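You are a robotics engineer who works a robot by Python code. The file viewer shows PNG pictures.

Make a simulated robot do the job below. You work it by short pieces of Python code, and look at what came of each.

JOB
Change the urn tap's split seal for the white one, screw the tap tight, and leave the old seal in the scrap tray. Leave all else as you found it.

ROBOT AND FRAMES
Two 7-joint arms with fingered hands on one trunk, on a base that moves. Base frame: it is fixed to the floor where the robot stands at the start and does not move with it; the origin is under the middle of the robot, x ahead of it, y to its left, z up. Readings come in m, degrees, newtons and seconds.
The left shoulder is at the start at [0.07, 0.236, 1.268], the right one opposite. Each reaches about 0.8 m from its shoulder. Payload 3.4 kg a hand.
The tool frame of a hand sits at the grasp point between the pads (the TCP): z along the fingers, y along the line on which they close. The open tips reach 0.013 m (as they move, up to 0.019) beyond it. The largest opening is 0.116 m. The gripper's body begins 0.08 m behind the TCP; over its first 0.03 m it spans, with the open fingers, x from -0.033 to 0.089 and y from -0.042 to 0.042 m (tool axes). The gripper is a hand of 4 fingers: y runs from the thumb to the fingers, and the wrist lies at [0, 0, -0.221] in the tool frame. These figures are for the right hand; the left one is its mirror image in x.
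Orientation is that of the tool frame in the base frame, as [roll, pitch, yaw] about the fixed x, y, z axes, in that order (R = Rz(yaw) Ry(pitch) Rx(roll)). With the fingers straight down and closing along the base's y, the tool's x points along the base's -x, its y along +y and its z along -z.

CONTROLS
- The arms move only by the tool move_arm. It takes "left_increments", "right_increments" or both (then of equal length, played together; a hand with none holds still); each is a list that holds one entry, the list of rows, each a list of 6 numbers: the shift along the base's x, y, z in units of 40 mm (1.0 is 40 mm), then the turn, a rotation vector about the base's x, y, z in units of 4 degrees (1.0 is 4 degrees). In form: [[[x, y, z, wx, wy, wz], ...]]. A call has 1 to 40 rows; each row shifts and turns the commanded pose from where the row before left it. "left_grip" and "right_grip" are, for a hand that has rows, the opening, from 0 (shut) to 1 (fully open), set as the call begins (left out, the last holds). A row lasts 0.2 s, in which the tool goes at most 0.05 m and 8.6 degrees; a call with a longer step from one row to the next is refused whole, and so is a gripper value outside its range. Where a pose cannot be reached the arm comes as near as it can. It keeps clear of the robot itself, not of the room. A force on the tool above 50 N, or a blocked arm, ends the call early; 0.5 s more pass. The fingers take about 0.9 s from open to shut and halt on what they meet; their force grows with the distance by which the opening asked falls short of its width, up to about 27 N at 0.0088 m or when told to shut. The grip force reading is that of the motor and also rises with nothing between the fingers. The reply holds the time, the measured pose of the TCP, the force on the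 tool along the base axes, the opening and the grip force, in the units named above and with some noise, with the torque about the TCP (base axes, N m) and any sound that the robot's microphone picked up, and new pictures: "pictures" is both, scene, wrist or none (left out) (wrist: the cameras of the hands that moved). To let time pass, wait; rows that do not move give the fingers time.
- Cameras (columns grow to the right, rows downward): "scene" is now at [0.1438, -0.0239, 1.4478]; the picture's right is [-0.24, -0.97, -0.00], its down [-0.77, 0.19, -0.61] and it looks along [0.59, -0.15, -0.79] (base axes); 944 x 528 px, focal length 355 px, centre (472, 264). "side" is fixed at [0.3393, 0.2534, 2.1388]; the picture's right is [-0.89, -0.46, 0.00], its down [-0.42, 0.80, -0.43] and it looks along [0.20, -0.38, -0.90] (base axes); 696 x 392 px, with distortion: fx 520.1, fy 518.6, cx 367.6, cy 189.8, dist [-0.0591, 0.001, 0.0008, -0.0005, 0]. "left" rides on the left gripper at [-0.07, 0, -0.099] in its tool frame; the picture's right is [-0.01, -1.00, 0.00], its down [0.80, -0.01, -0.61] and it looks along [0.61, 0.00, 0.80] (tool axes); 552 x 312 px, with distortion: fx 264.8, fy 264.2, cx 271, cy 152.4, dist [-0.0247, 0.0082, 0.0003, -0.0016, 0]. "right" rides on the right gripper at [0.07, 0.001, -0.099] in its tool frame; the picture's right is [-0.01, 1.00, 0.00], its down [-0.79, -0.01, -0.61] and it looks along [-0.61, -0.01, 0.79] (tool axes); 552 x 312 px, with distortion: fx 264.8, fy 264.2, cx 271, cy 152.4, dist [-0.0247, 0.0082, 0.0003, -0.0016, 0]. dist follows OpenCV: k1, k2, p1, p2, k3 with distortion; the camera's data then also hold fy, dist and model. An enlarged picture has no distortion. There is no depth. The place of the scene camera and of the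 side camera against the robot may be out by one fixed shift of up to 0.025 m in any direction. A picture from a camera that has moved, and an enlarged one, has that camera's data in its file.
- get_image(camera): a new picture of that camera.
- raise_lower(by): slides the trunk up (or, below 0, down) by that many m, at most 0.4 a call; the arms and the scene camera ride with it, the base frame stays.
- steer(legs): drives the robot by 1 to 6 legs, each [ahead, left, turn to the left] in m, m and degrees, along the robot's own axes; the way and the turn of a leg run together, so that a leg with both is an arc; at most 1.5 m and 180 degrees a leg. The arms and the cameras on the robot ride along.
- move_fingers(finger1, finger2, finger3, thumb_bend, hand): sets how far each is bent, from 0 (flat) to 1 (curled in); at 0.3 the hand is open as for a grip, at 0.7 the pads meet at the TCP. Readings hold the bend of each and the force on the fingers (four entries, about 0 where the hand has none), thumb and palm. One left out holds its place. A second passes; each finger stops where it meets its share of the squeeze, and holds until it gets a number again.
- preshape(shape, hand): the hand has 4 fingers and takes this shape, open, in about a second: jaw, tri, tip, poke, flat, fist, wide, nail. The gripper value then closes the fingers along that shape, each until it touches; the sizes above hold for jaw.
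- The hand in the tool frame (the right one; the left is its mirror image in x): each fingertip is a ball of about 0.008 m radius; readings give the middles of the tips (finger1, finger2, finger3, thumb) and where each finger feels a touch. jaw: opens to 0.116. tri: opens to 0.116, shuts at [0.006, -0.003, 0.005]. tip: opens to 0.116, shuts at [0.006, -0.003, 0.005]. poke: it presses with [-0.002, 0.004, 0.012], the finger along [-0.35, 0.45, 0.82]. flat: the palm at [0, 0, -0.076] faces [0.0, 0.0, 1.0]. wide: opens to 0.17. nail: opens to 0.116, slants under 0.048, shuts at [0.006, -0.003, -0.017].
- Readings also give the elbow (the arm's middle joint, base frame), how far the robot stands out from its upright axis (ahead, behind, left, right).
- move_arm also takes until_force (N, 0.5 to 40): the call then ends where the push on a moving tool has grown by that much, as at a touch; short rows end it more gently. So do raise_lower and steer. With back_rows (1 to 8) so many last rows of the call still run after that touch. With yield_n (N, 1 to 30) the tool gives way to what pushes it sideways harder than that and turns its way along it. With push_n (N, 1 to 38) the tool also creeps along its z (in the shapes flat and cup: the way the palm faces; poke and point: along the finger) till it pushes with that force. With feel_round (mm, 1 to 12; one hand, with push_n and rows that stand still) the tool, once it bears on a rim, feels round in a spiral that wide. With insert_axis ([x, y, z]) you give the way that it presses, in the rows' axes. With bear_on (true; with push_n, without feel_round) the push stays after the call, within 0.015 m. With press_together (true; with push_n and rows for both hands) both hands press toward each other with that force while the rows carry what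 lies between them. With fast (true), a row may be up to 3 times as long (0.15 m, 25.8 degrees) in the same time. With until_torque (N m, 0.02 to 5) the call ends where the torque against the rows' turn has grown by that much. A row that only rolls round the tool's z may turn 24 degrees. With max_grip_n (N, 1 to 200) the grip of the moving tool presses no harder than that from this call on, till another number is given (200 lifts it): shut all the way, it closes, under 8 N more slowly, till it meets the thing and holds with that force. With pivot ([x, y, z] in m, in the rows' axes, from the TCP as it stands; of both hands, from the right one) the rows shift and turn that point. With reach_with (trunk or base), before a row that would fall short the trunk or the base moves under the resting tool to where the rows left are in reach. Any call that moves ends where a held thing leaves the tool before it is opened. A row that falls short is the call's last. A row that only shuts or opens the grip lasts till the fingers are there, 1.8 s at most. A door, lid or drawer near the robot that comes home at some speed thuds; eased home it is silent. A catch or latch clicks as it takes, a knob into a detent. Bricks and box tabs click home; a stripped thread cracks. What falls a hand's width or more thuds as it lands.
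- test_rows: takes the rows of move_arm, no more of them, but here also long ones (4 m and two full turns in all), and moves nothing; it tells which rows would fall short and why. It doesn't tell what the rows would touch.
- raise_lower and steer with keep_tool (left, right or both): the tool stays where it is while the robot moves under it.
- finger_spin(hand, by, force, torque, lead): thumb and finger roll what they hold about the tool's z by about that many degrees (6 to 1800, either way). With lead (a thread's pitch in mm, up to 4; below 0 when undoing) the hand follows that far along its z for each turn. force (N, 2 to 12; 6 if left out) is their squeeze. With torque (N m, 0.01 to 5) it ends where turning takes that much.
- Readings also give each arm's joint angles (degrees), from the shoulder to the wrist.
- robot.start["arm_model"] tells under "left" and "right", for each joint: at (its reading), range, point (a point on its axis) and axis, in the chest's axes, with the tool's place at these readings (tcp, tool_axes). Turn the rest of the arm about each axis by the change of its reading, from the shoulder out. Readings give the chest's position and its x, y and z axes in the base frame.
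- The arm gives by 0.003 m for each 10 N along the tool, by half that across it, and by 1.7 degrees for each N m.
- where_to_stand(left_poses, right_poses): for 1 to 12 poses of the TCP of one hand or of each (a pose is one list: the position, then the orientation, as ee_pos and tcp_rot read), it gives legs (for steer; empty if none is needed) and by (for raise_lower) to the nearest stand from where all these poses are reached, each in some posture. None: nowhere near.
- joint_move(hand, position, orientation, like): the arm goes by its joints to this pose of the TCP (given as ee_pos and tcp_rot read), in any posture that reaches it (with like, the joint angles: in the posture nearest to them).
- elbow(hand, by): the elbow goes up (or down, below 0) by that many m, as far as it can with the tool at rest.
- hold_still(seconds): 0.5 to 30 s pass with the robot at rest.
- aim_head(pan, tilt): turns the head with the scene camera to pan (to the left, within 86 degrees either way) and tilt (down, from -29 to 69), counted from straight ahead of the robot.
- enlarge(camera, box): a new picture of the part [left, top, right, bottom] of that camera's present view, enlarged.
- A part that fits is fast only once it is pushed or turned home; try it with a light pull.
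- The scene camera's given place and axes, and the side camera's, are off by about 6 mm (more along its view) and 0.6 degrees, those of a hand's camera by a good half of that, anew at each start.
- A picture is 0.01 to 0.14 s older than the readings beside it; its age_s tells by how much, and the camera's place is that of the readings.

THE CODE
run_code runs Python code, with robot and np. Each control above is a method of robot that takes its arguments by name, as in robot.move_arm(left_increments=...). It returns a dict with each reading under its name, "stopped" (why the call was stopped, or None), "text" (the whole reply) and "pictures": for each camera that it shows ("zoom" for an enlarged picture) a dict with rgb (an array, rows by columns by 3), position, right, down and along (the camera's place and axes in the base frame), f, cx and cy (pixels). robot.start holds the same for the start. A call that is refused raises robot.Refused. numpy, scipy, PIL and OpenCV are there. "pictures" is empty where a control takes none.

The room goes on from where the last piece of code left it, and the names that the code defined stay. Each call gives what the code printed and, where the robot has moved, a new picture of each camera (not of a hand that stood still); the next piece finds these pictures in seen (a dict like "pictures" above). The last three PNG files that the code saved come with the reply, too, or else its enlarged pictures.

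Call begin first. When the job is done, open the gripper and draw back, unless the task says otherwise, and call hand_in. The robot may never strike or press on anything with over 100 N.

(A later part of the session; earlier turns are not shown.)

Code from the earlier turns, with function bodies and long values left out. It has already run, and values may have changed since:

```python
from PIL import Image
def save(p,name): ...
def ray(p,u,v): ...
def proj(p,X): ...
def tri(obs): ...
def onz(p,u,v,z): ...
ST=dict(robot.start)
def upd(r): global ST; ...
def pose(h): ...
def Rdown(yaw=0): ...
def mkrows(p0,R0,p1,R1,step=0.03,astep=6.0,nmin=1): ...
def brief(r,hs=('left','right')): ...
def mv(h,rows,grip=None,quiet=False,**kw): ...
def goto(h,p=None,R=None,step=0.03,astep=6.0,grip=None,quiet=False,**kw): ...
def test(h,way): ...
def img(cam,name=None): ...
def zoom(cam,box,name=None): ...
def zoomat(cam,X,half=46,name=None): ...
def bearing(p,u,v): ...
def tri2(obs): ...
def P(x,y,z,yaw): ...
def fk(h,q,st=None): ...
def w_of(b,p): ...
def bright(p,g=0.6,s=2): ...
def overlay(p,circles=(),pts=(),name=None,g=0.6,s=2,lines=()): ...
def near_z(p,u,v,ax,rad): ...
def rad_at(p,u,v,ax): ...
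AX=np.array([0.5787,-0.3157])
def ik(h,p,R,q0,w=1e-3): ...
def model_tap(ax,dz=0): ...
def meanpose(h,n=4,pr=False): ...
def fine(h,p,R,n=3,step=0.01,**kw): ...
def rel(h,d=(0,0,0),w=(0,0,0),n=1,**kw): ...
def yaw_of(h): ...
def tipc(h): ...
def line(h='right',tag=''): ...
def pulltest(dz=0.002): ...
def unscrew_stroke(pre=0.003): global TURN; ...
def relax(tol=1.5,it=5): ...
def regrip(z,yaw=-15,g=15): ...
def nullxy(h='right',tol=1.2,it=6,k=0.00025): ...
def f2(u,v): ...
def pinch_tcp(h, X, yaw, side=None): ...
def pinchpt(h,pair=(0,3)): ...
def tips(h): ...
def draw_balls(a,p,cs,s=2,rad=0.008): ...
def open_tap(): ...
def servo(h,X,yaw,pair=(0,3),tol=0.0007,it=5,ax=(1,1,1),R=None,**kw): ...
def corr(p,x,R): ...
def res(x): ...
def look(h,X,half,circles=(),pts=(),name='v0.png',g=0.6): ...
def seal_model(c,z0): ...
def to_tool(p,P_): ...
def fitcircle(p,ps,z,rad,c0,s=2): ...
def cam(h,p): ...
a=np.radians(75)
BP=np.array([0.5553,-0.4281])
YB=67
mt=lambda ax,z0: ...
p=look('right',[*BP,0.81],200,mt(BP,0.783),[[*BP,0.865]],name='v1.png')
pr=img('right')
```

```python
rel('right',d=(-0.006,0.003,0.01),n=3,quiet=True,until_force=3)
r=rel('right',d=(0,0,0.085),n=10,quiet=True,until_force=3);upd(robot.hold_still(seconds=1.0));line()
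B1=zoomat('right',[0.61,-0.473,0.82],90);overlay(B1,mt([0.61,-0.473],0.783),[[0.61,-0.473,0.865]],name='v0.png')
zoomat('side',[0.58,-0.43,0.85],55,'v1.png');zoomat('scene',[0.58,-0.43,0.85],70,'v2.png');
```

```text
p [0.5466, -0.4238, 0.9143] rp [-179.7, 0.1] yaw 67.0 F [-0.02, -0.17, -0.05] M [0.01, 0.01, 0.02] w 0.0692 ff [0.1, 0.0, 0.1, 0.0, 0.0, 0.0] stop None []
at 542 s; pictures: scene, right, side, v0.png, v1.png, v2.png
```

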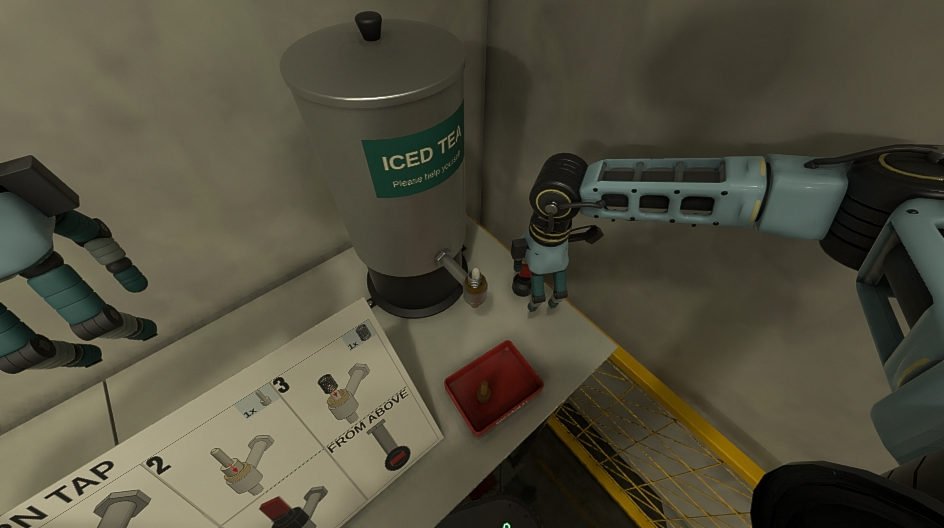

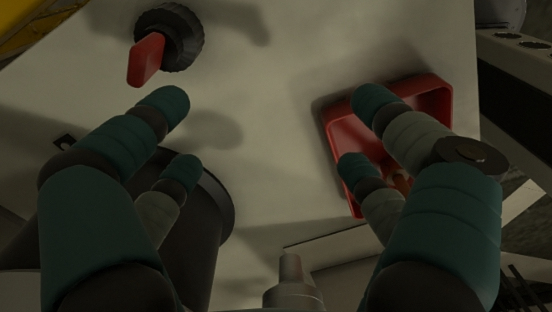

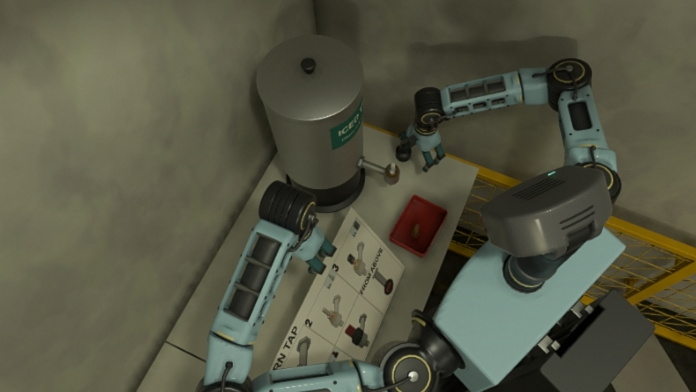

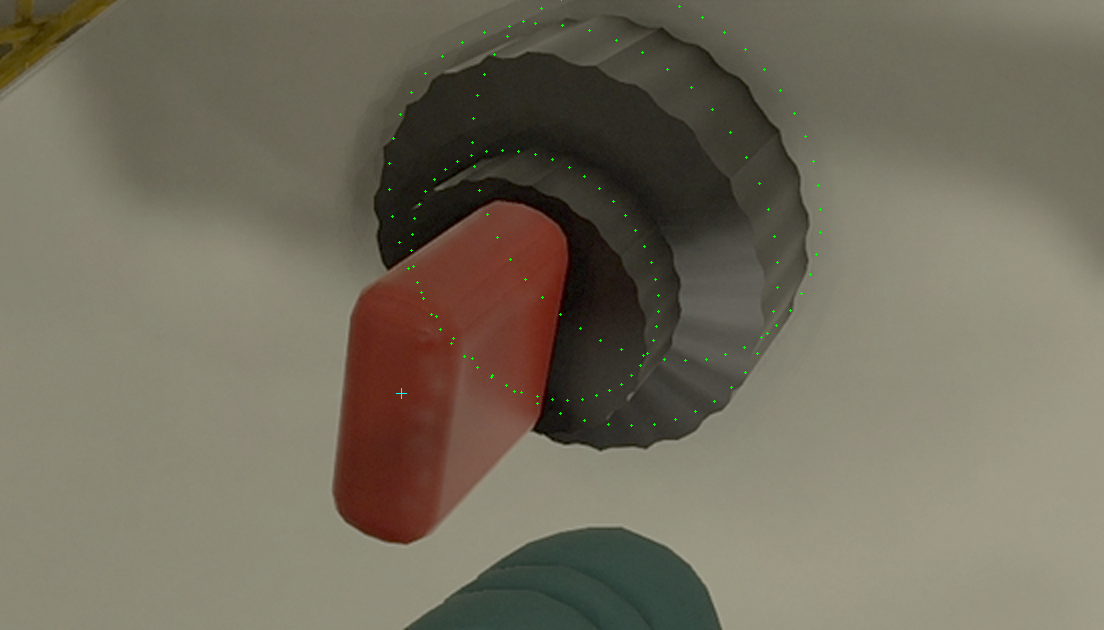

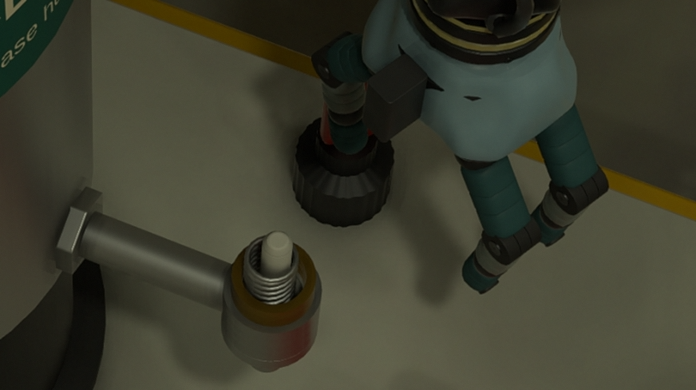

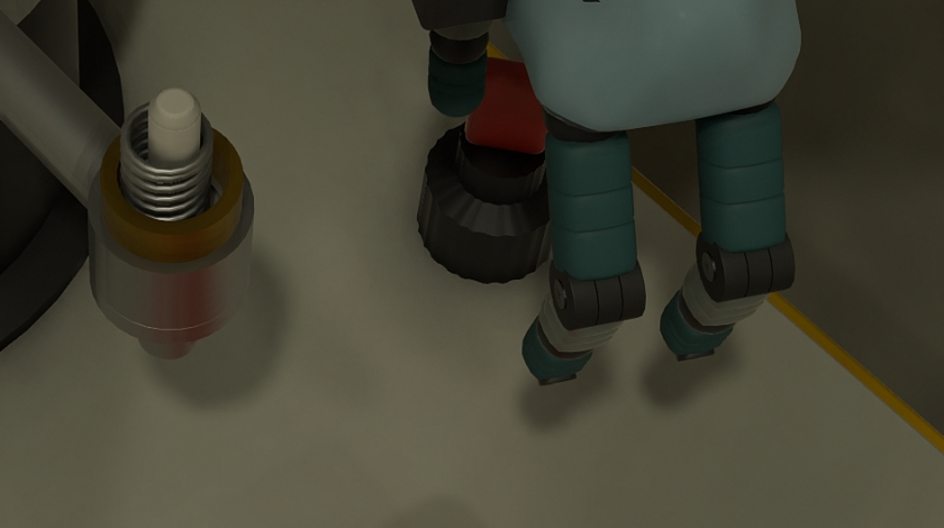

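```python
e1=onz(B1,*f2(400,300),0.864);e2=onz(B1,*f2(382,525),0.864);print(e1,e2,(e1+e2)/2);th=np.degrees(np.arctan2(*(e2-e1)[1::-1]));print('tab heading',th)
c=fitcircle(B1,[(375,210),(530,53),(700,130),(762,320),(610,448)],0.8095,.023,[0.61,-0.47]);print(c)
BP=c[0];YB=float(th+25)
goto('right',[*BP,0.915],Rdown(YB),step=0.012,quiet=True)
goto('right',[*BP,0.885],Rdown(YB),step=0.012,quiet=True,until_force=3);upd(robot.hold_still(seconds=0.5));line()
p=look('right',[*BP,0.83],110,mt(BP,0.783),[[*BP,0.865]],name='v0.png');B2=p
```

```text
[ 0.6049 -0.4796  0.864 ] [ 0.6213 -0.4631  0.864 ] [ 0.6131 -0.4714  0.864 ]
tab heading 45.171808037292635
(array([ 0.6131, -0.4713]), array([ 0.4 , -0.21,  0.57, -0.05,  0.27]))
 p [0.6144, -0.4707, 0.8855] rp [-179.9, -0.2] yaw 70.1 F [0.21, 0.13, -0.09] M [0.04, -0.02, 0.0] w 0.0692 ff [0.0, 0.0, 0.0, 0.0, 0.0, 0.0] stop None []
at 546 s; pictures: scene, right, side, v0.png
```

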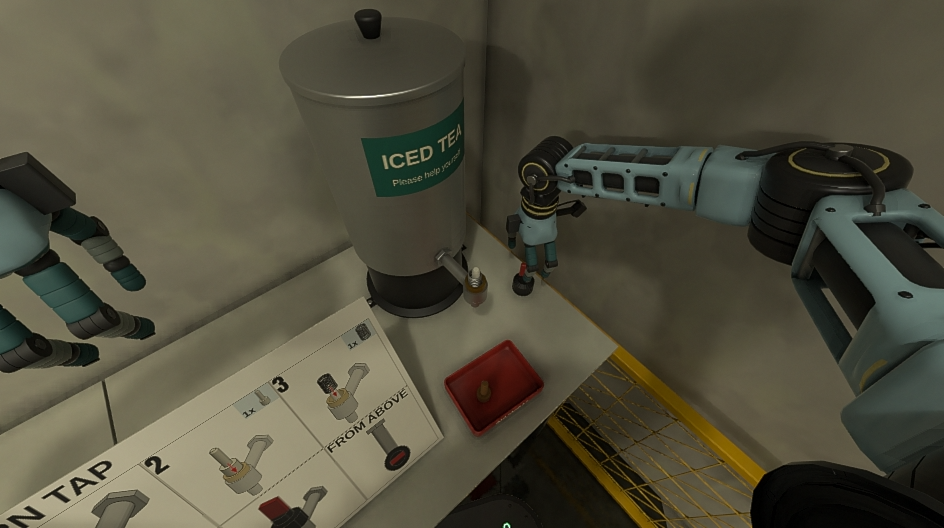

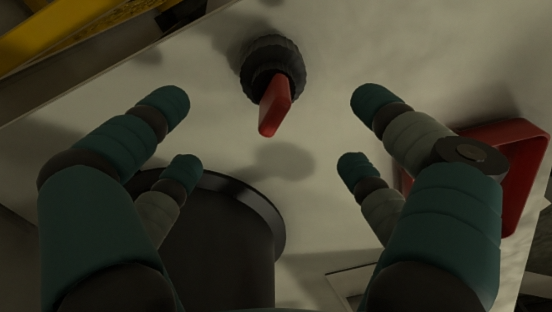

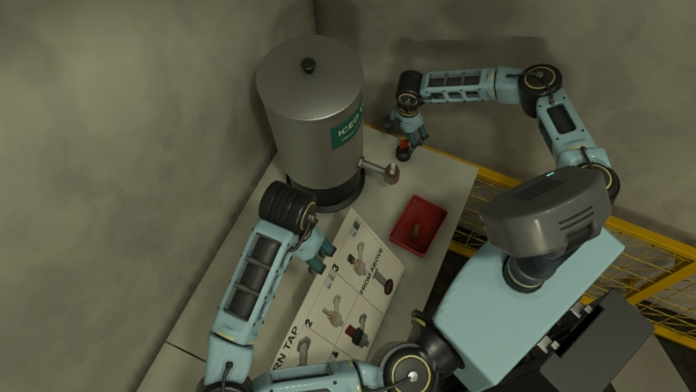

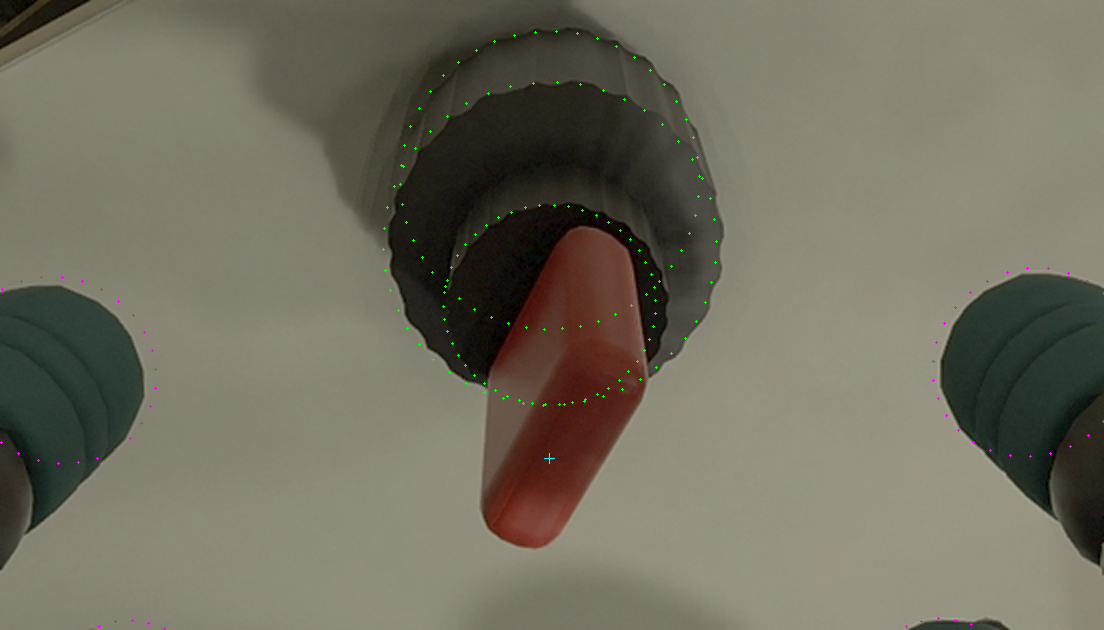

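```python
BP=BP+np.array([-0.0005,0.0002])
servo('right',[*BP,0.7975],YB,pair=(0,1,2,3),until_force=3,tol=0.001);line()
p=look('right',[*BP,0.81],200,mt(BP,0.783),[[*BP,0.865]],name='v1.png')
```

```text
pinch at [ 0.611  -0.4706  0.7983] err [ 0.0015 -0.0005 -0.0008] rot [-179.9, -0.2, -109.9] F [0.1, 0.2, 0.7]
 p [0.611, -0.4703, 0.8034] rp [-179.9, -0.2] yaw 70.1 F [0.1, 0.2, 0.7] M [0.01, -0.04, -0.02] w 0.0692 ff [0.0, 0.0, 0.0, 0.0, 0.2, 0.0] stop None []
at 556 s; pictures: scene, right, side, v1.png
```

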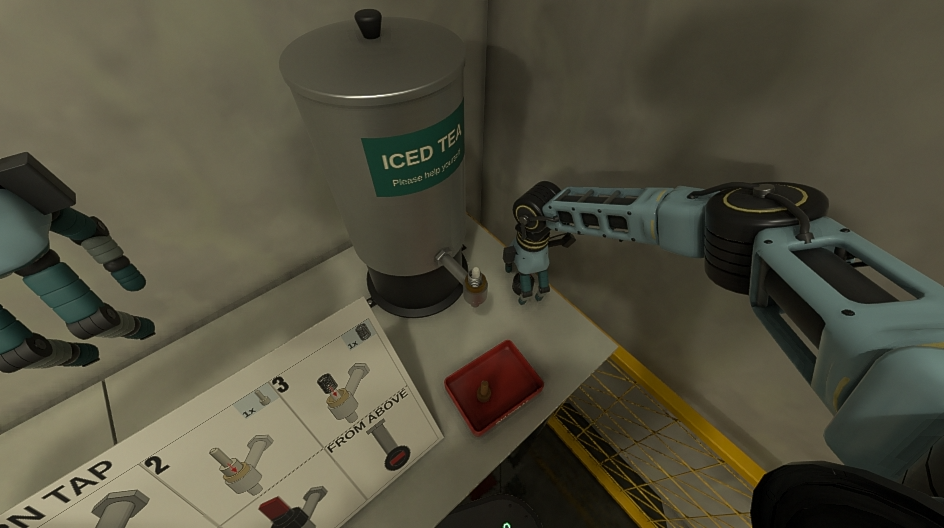

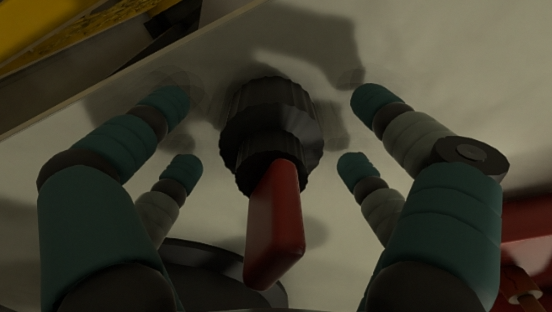

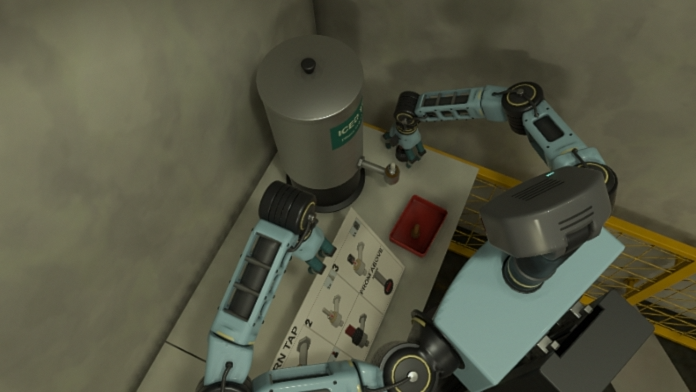

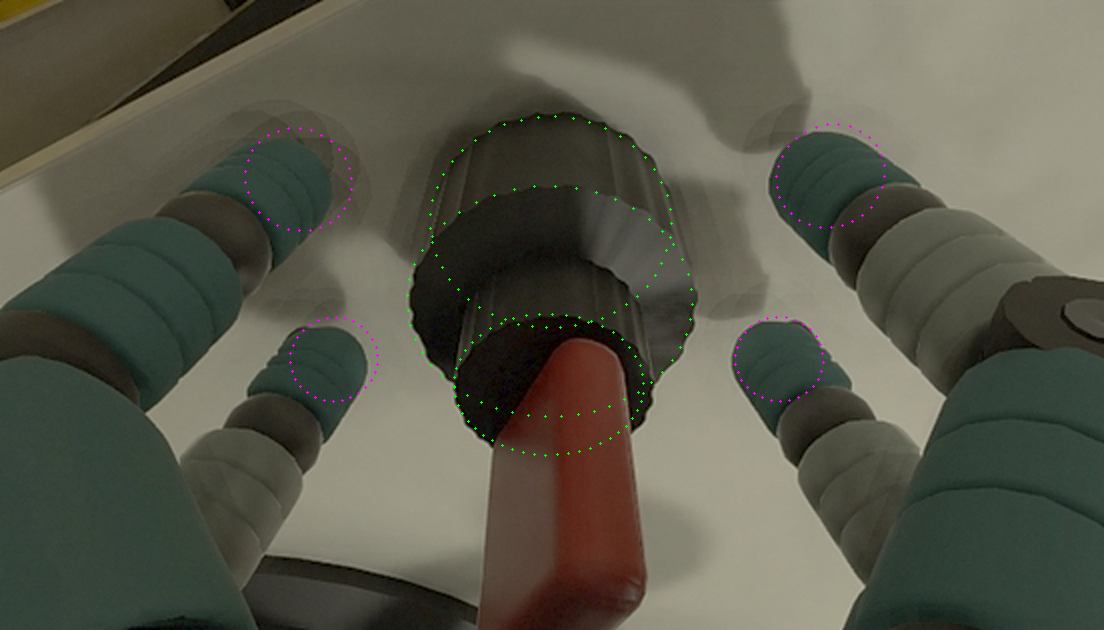

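```python
rel('right',d=(0,0,-0.001),n=1,quiet=True)
rel('right',n=1,grip=0.0,max_grip_n=15,quiet=True);upd(robot.hold_still(seconds=0.8));line()
print(ST['right_fingertips'],ST.get('right_touch'))
BG=(pose('right'),tipc('right'));G0=zoom('right',[171,50,371,163])
rel('right',d=(0,0,0.03),n=6,quiet=True);upd(robot.hold_still(seconds=0.5));line()
G1=zoom('right',[171,50,371,163])
b=(bright(G0,s=2)*0.5+bright(G1,s=2)*0.5).astype(np.uint8);Image.fromarray(b).save('v2.png')
zoomat('side',[*BP,0.85],45,'v1.png');
```

```text
p [0.611, -0.4705, 0.8033] rp [-179.9, -0.2] yaw 70.1 F [-0.2, -0.07, -0.17] M [0.02, -0.01, -0.02] w 0.0254 ff [9.8, 10.2, 8.7, 0.0, 9.9, 0.0] stop None []
[[0.0191, 0.0203, 0.0056], [-0.0192, 0.0213, 0.0056], [-0.019, -0.0201, 0.0037], [0.0193, -0.0192, 0.0038]] [[0.0157, 0.0167, 0.0053], [-0.015, 0.0169, 0.005], [-0.0152, -0.016, 0.0042], [0.0151, -0.0164, 0.0047]]
 p [0.6129, -0.4703, 0.8324] rp [-179.9, -0.2] yaw 70.1 F [0.21, -0.01, 0.0] M [-0.02, -0.02, -0.03] w 0.0254 ff [9.9, 10.3, 8.8, 0.0, 9.9, 0.0] stop None []
at 562 s; pictures: scene, right, side, v2.png, v1.png
```

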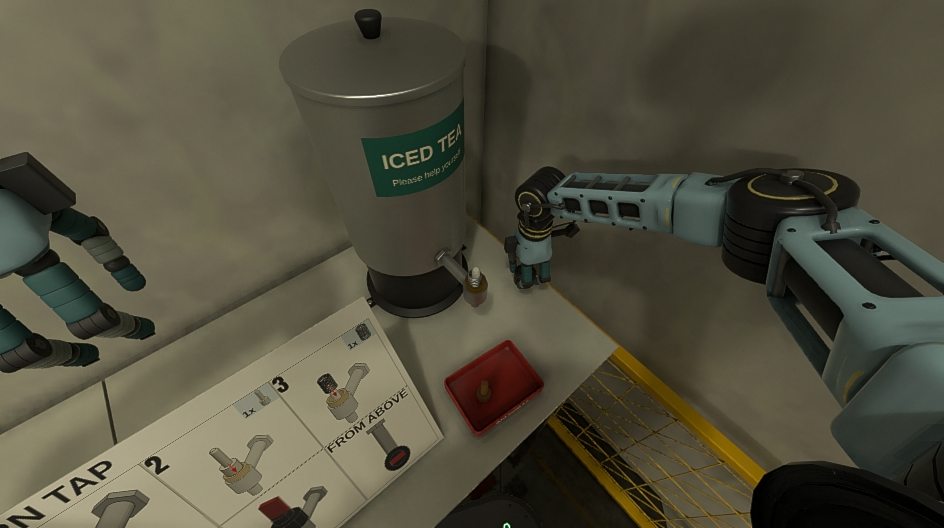

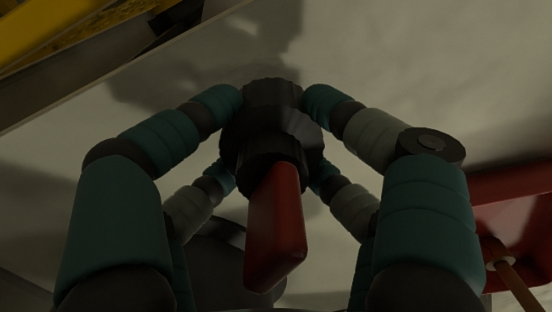

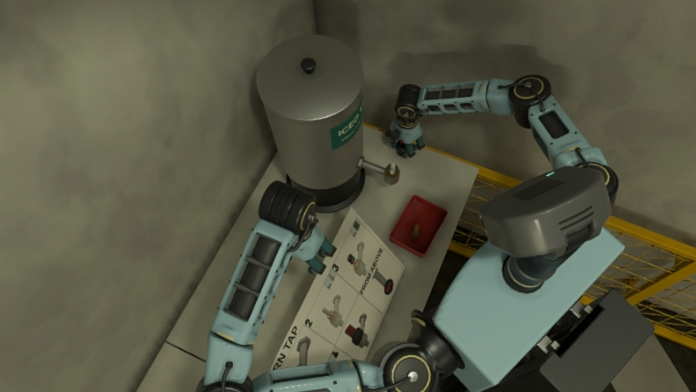

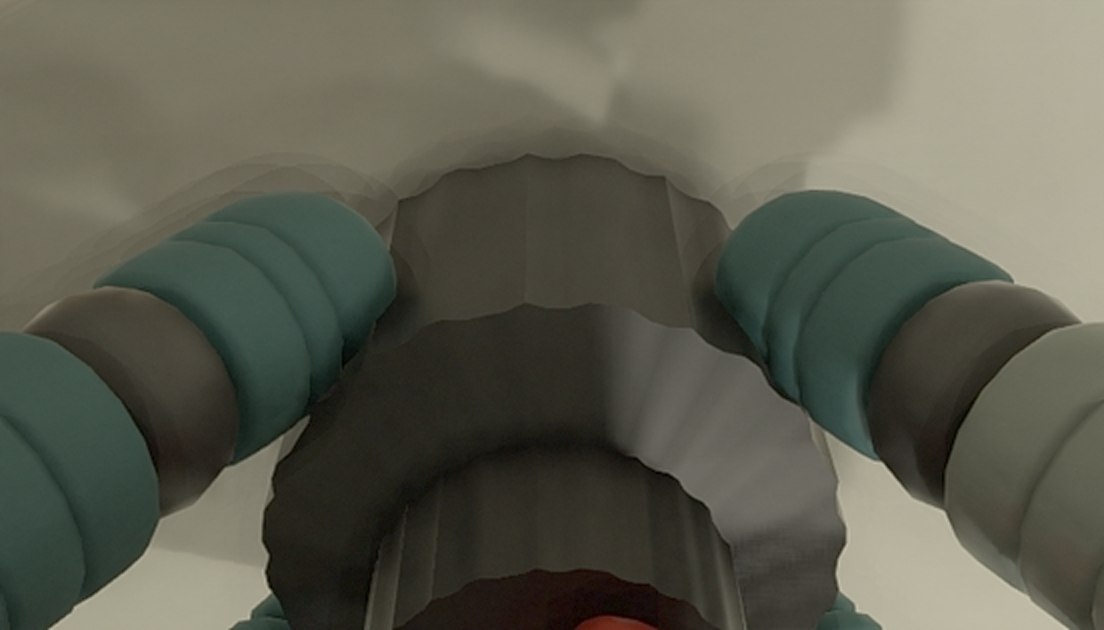

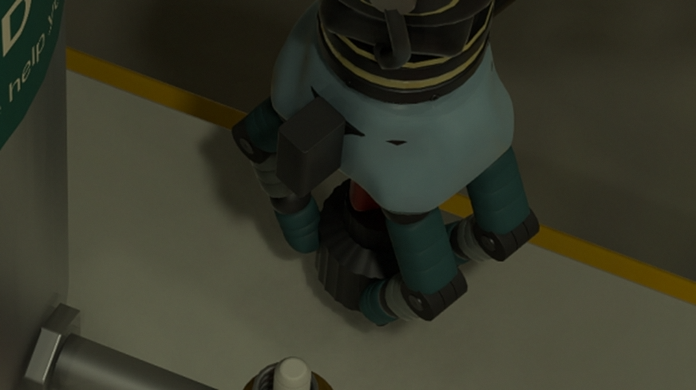

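```python
goto('right',[0.575,-0.45,1.08],Rdown(YB),step=0.02,quiet=True)
YC=123
goto('right',[*AX,1.08],Rdown(YC),step=0.015,astep=5,quiet=True)
servo('right',[0.5785,-0.3155,1.033],YC,pair=(0,1,2,3),until_force=2,tol=0.0008);line()
p=look('right',[*AX,1.0],120,open_tap(),name='v0.png')
H2=zoomat('scene',[*AX,1.01],50,'v1.png');H3=zoomat('left',[*AX,1.0],46,'v2.png')
```

```text
pinch at [ 0.5784 -0.3156  1.0323] err [0.0001 0.0001 0.0007] rot [180.0, 0.0, -56.8] F [0.5, 0.1, 0.2]
 p [0.5792, -0.3151, 1.0367] rp [180.0, 0.0] yaw 123.2 F [0.14, -0.02, -0.6] M [0.01, 0.02, 0.0] w 0.0257 ff [11.4, 13.0, 11.1, 0.1, 13.2, 0.1] stop None []
at 575 s; pictures: scene, right, side, v0.png, v1.png, v2.png
```

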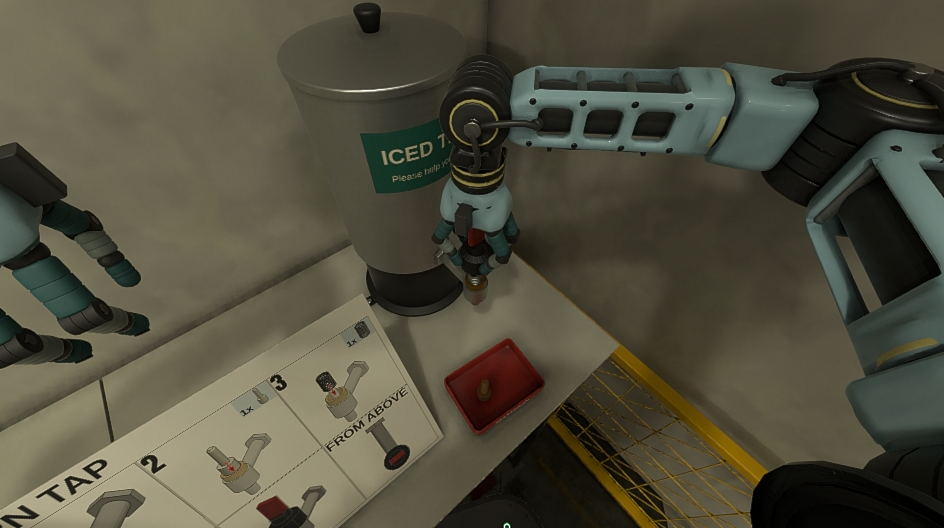

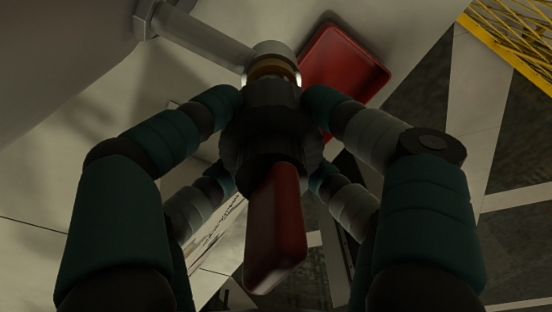

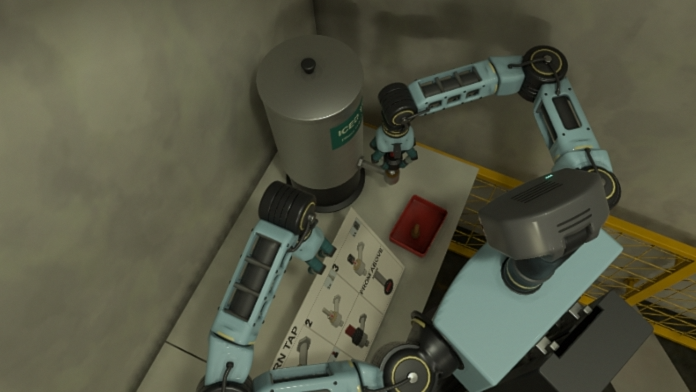

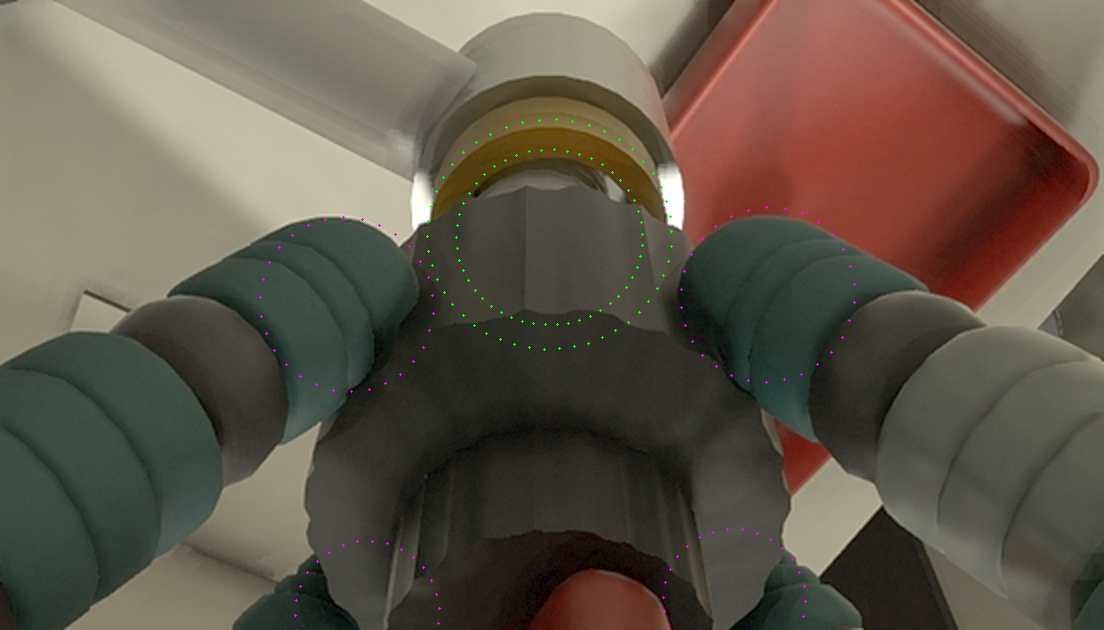

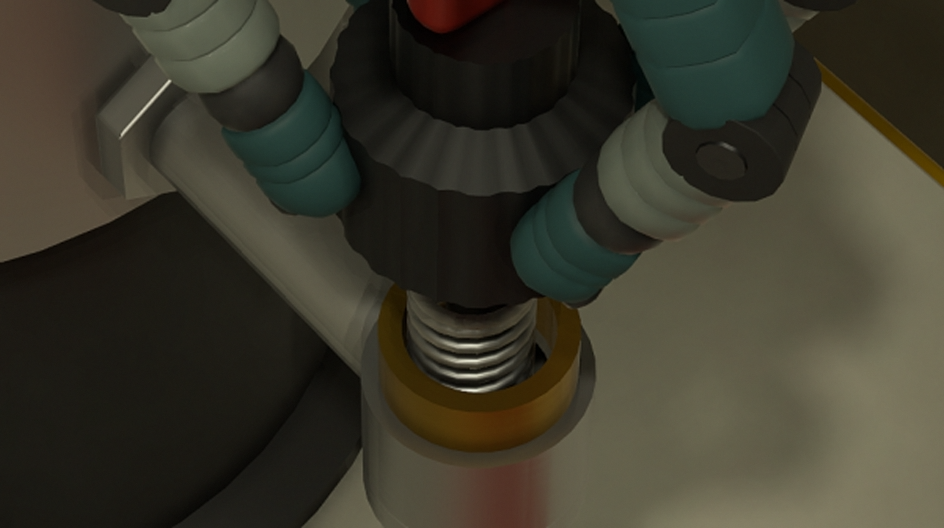

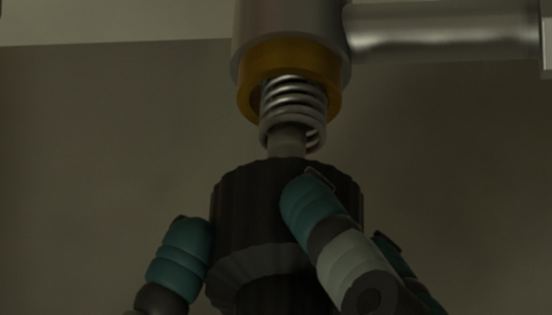

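```python
r=rel('right',d=(0,0,-0.028),n=18,quiet=True,until_force=3);upd(robot.hold_still(seconds=0.5));print(r['stopped']);line();print(tipc('right'))
H3=zoomat('left',[*AX,0.985],46,'v0.png')
if not r['stopped']:
    servo('right',[0.5785,-0.3155,1.0],YC,pair=(0,1,2,3),ax=(1,1,0),until_force=3,tol=0.0007,it=3)
    r=rel('right',d=(0,0,-0.018),n=18,quiet=True,until_force=3);upd(robot.hold_still(seconds=0.5));print(r['text'].split('\n')[-2:]);line();print(tipc('right'))
H2=zoomat('scene',[*AX,0.985],50,'v1.png');H3=zoomat('left',[*AX,0.985],46,'v2.png')
```

```text
None
 p [0.5806, -0.3158, 1.0063] rp [180.0, 0.0] yaw 123.2 F [-0.4, 0.09, -0.16] M [-0.02, -0.03, 0.03] w 0.025 ff [11.6, 12.3, 11.0, 0.0, 13.0, 0.0] stop None []
[ 0.5798 -0.3163  1.0017]
pinch at [ 0.5785 -0.3154  1.0031] err [ 0.     -0.0001 -0.0031] rot [180.0, 0.0, -56.8] F [-0.2, 0.0, -1.6]
['head pan, tilt: [-15.1, 52.0]', "stopped in row 8 (right hand): the force on the tool changed by as much as was asked; the commanded pose now lies on the row's line, as far along as the tool got"]
 p [0.5787, -0.316, 1.0022] rp [180.0, 0.0] yaw 123.2 F [0.17, 0.31, 0.46] M [0.01, -0.02, 0.02] w 0.0251 ff [11.9, 13.3, 12.0, 0.1, 13.3, 0.1] stop None []
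[ 0.5786 -0.3158  0.9981]
at 585 s; pictures: scene, right, side, v0.png, v1.png, v2.png
```

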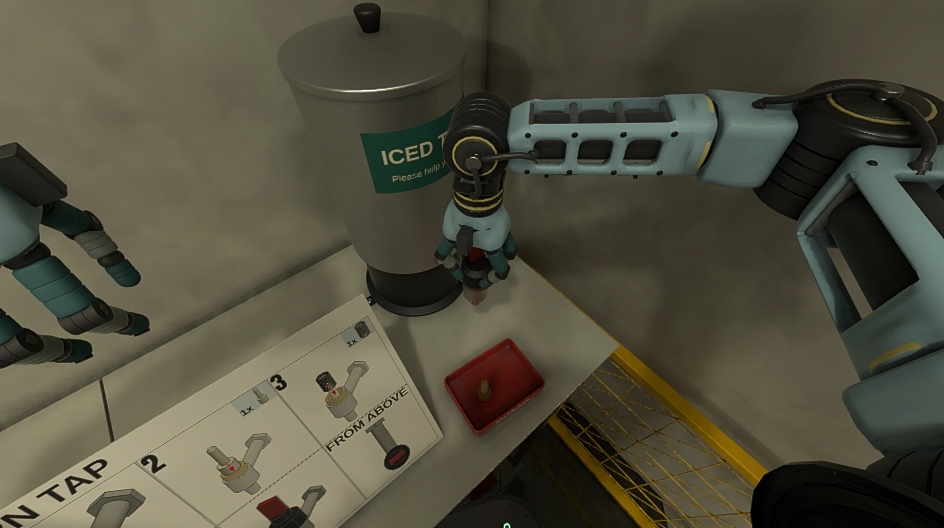

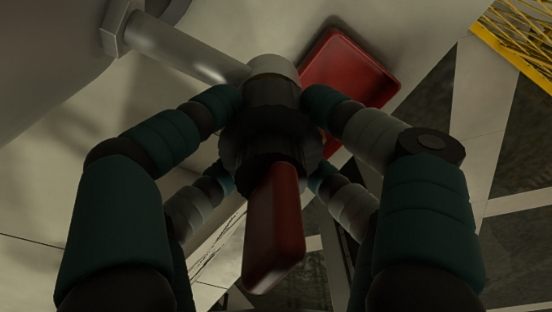

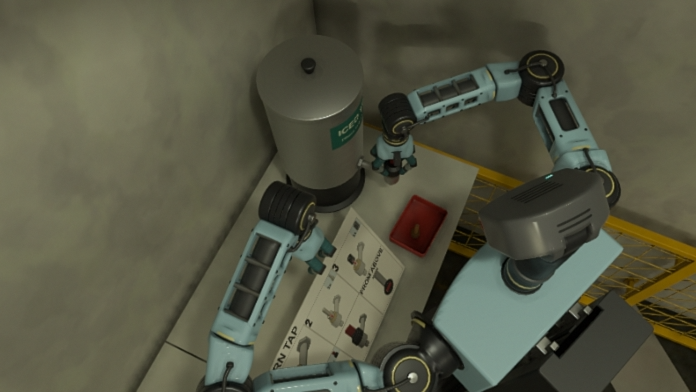

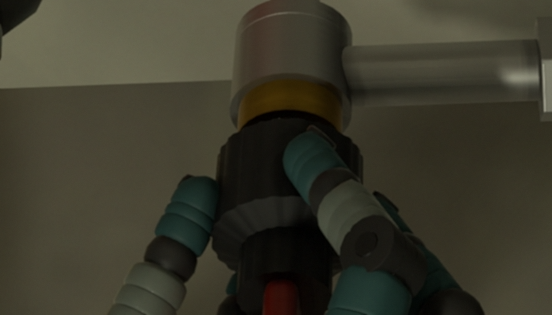

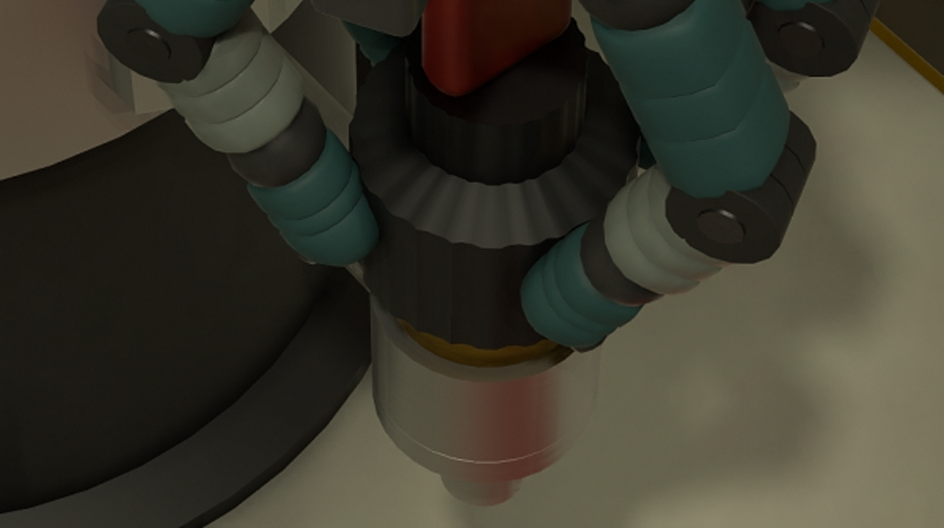

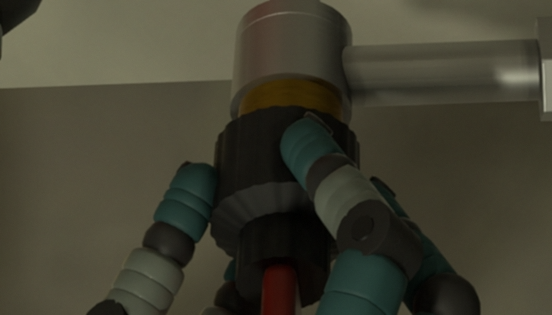

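```python
rel('right',d=(0,0,0.002),n=2,quiet=True)
servo('right',[0.5802,-0.3148,1.0],YC,pair=(0,1,2,3),ax=(1,1,0),until_force=3,tol=0.0006,it=4)
r=rel('right',d=(0,0,-0.006),n=8,quiet=True,until_force=3);upd(robot.hold_still(seconds=0.5));print(r['stopped']);line();print(tipc('right'))
H2=zoomat('scene',[*AX,0.985],50,'v1.png');H3=zoomat('left',[*AX,0.985],46,'v2.png')
```

```text
pinch at [ 0.5812 -0.314   0.9987] err [-0.001  -0.0008  0.0013] rot [180.0, 0.0, -56.8] F [-0.2, 0.7, -0.4]
stopped in row 8 (right hand): the force on the tool changed by as much as was asked; the commanded pose now lies on the row's line, as far along as the tool got
 p [0.5815, -0.3141, 0.9985] rp [179.9, 0.0] yaw 123.2 F [0.35, 0.49, 1.21] M [-0.04, 0.0, -0.02] w 0.0258 ff [12.6, 13.4, 12.3, 0.0, 13.8, 0.0] stop None []
[ 0.5813 -0.3144  0.9947]
at 593 s; pictures: scene, right, side, v1.png, v2.png
```

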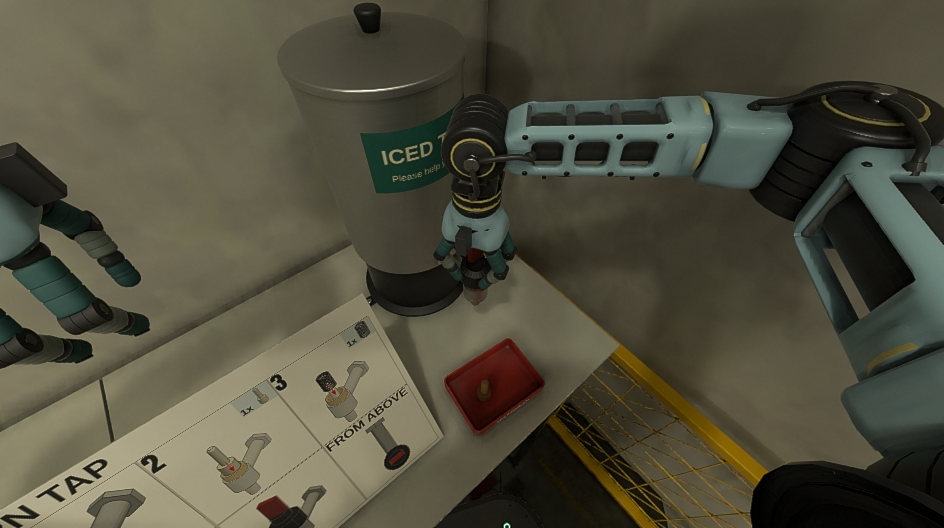

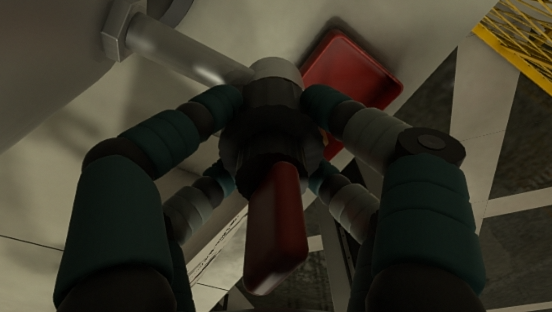

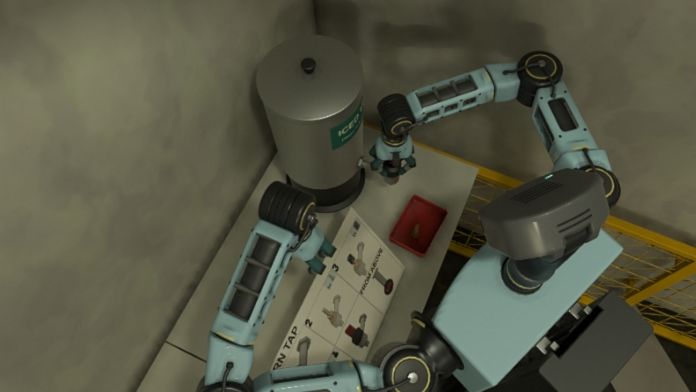

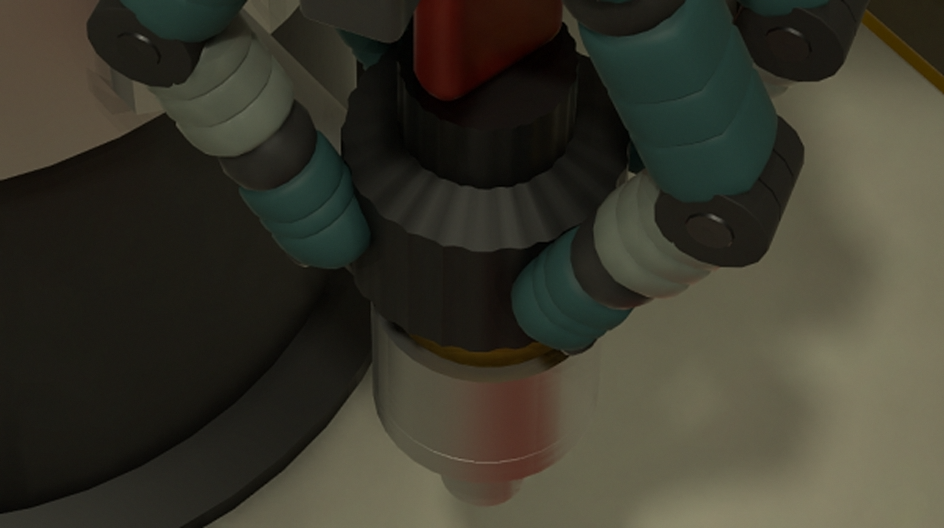

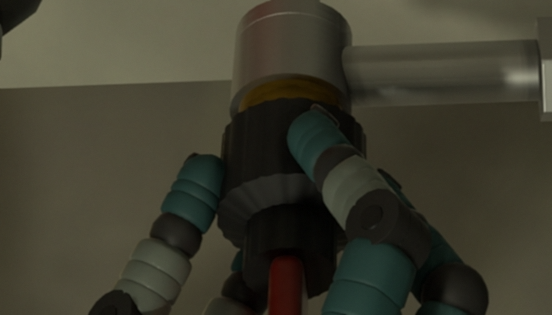

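```python
rel('right',d=(0,0,0.0008),n=1,quiet=True)
r=rel('right',d=(-0.0026,-0.0012,0),n=5,quiet=True,until_force=4);upd(robot.hold_still(seconds=0.5));print(r['stopped']);line();print(tipc('right'))
H3=zoomat('left',[*AX,0.985],46,'v0.png')
r=rel('right',d=(0,0,-0.008),n=10,quiet=True,until_force=4);upd(robot.hold_still(seconds=0.5));print(r['text'].split('\n')[-2:]);line();print(tipc('right'))
H2=zoomat('scene',[*AX,0.985],50,'v1.png');H3=zoomat('left',[*AX,0.985],46,'v2.png')
```

```text
None
 p [0.5786, -0.315, 0.9983] rp [180.0, 0.0] yaw 123.2 F [-0.2, 0.29, -0.44] M [0.0, -0.01, 0.01] w 0.0258 ff [12.2, 13.1, 11.5, 0.1, 13.7, 0.0] stop None []
[ 0.5784 -0.3153  0.9945]
['chest axes: [[0.9375, -0.348, -0.0023], [0.348, 0.9375, -0.0007], [0.0024, -0.0001, 1.0]]', 'head pan, tilt: [-15.1, 52.0]']
 p [0.5782, -0.3161, 0.9925] rp [180.0, 0.0] yaw 123.2 F [0.4, 0.99, 3.25] M [-0.02, 0.04, 0.04] w 0.0259 ff [16.1, 16.9, 16.0, 0.1, 17.8, 0.0] stop None []
[ 0.578  -0.3164  0.9887]
at 600 s; pictures: scene, right, side, v0.png, v1.png, v2.png
```

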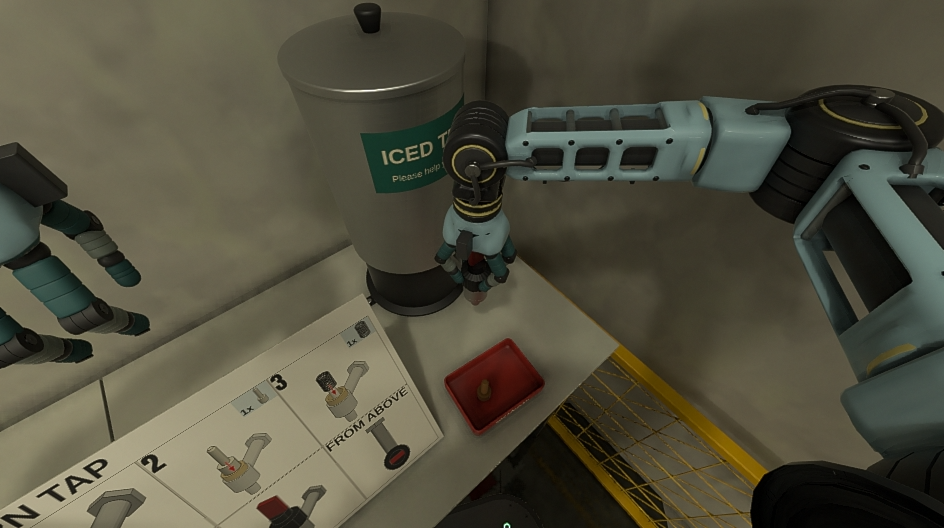

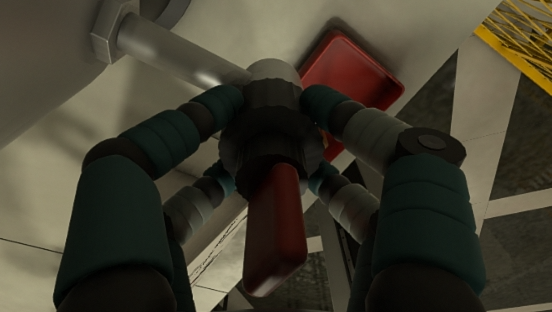

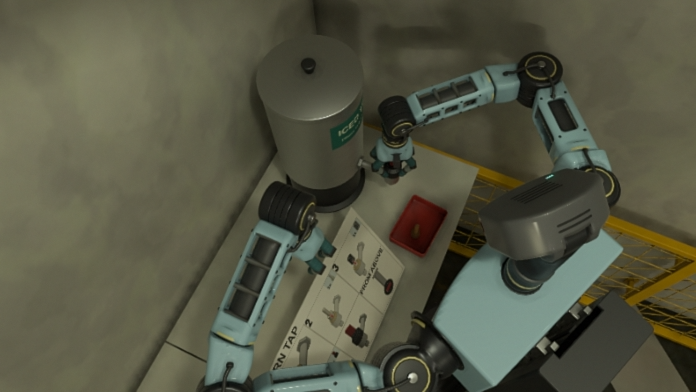

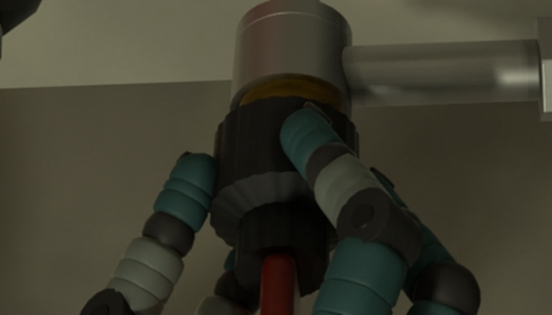

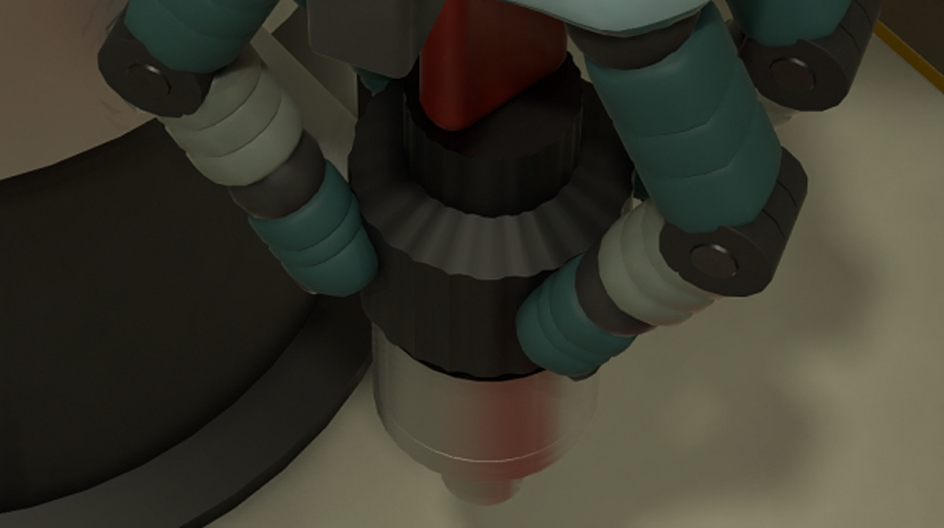

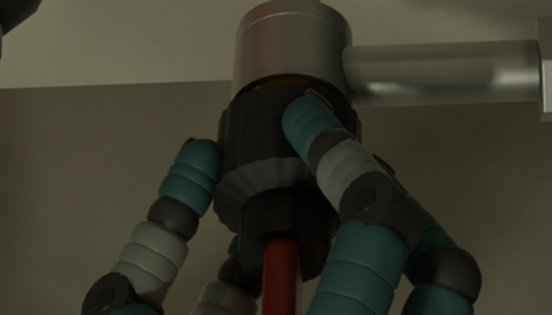

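```python
TIN=0
def extra(r): return [l for l in r['text'].split('\n') if not l.startswith(('left_','right_','t:','trunk travel','robot x','stands out','chest ','head pan','right joints'))]
def screw_stroke(steps=7,tq=0.25,ang=20,n=3):
    global TIN
    for i in range(steps):
        y0=yaw_of('right')
        r=rel('right',d=(0,0,-0.002*ang/360),w=(0,0,-ang),n=n,quiet=True,until_torque=tq);ex=extra(r)
        TIN+=y0-yaw_of('right')
        upd(robot.hold_still(seconds=0.5));line(tag='%d %s'%(TIN,ex))
        if r['stopped']:return True
    return False
screw_stroke()
H3=zoomat('left',[*AX,0.985],46,'v2.png')
for i in range(4):
    fz=pulltest(0.0015)
    if fz<-3:break
```

```text
19 [] p [0.578, -0.3162, 0.9924] rp [-179.8, 0.2] yaw 103.3 F [2.17, -1.15, 2.97] M [-0.05, 0.04, 0.08] w 0.0263 ff [17.5, 16.3, 16.5, 0.1, 18.7, 0.0] stop None []
40 [] p [0.5781, -0.3164, 0.9925] rp [-179.9, -0.1] yaw 83.0 F [0.48, 0.01, 1.94] M [-0.02, 0.0, 0.0] w 0.0257 ff [13.6, 14.0, 14.4, 0.0, 15.2, 0.1] stop None []
59 [] p [0.5782, -0.3164, 0.9921] rp [179.9, -0.1] yaw 63.4 F [-0.91, -1.23, 5.03] M [0.0, 0.01, 0.04] w 0.0258 ff [17.9, 17.1, 16.6, 0.1, 18.5, 0.0] stop None []
79 [] p [0.5795, -0.3152, 0.9938] rp [179.9, 0.1] yaw 43.3 F [0.18, -0.54, 4.02] M [0.02, 0.01, 0.04] w 0.0262 ff [17.4, 18.5, 18.6, 0.1, 20.7, 0.1] stop None []
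100 [] p [0.5793, -0.3151, 0.9936] rp [180.0, -0.1] yaw 23.0 F [2.69, -1.37, 4.28] M [-0.01, 0.0, 0.03] w 0.0263 ff [16.7, 18.2, 20.3, 0.0, 20.8, 0.0] stop None []
120 [] p [0.5791, -0.3151, 0.9936] rp [-179.8, 0.1] yaw 2.9 F [2.95, -1.37, 1.69] M [0.02, 0.02, 0.08] w 0.0263 ff [16.7, 18.8, 20.2, 0.0, 20.1, 0.0] stop None []
140 [] p [0.579, -0.3151, 0.9935] rp [179.9, -0.1] yaw -17.1 F [2.66, -1.78, 1.69] M [0.01, -0.01, 0.05] w 0.0259 ff [16.6, 18.7, 18.9, 0.1, 18.8, 0.0] stop None []
pull p [0.5792, -0.315, 0.9938] rp [180.0, -0.1] yaw -16.9 F [-0.4, -1.21, -0.88] M [-0.01, 0.04, -0.01] w 0.0257 ff [13.0, 13.6, 13.7, 0.0, 14.8, 0.0] stop None []
pull p [0.5792, -0.3152, 0.9939] rp [179.9, -0.1] yaw -16.9 F [0.01, 0.66, -4.47] M [0.02, 0.03, 0.06] w 0.0256 ff [17.2, 18.2, 16.5, 0.1, 17.9, 0.1] stop None []
at 616 s; pictures: scene, right, side, v2.png
```

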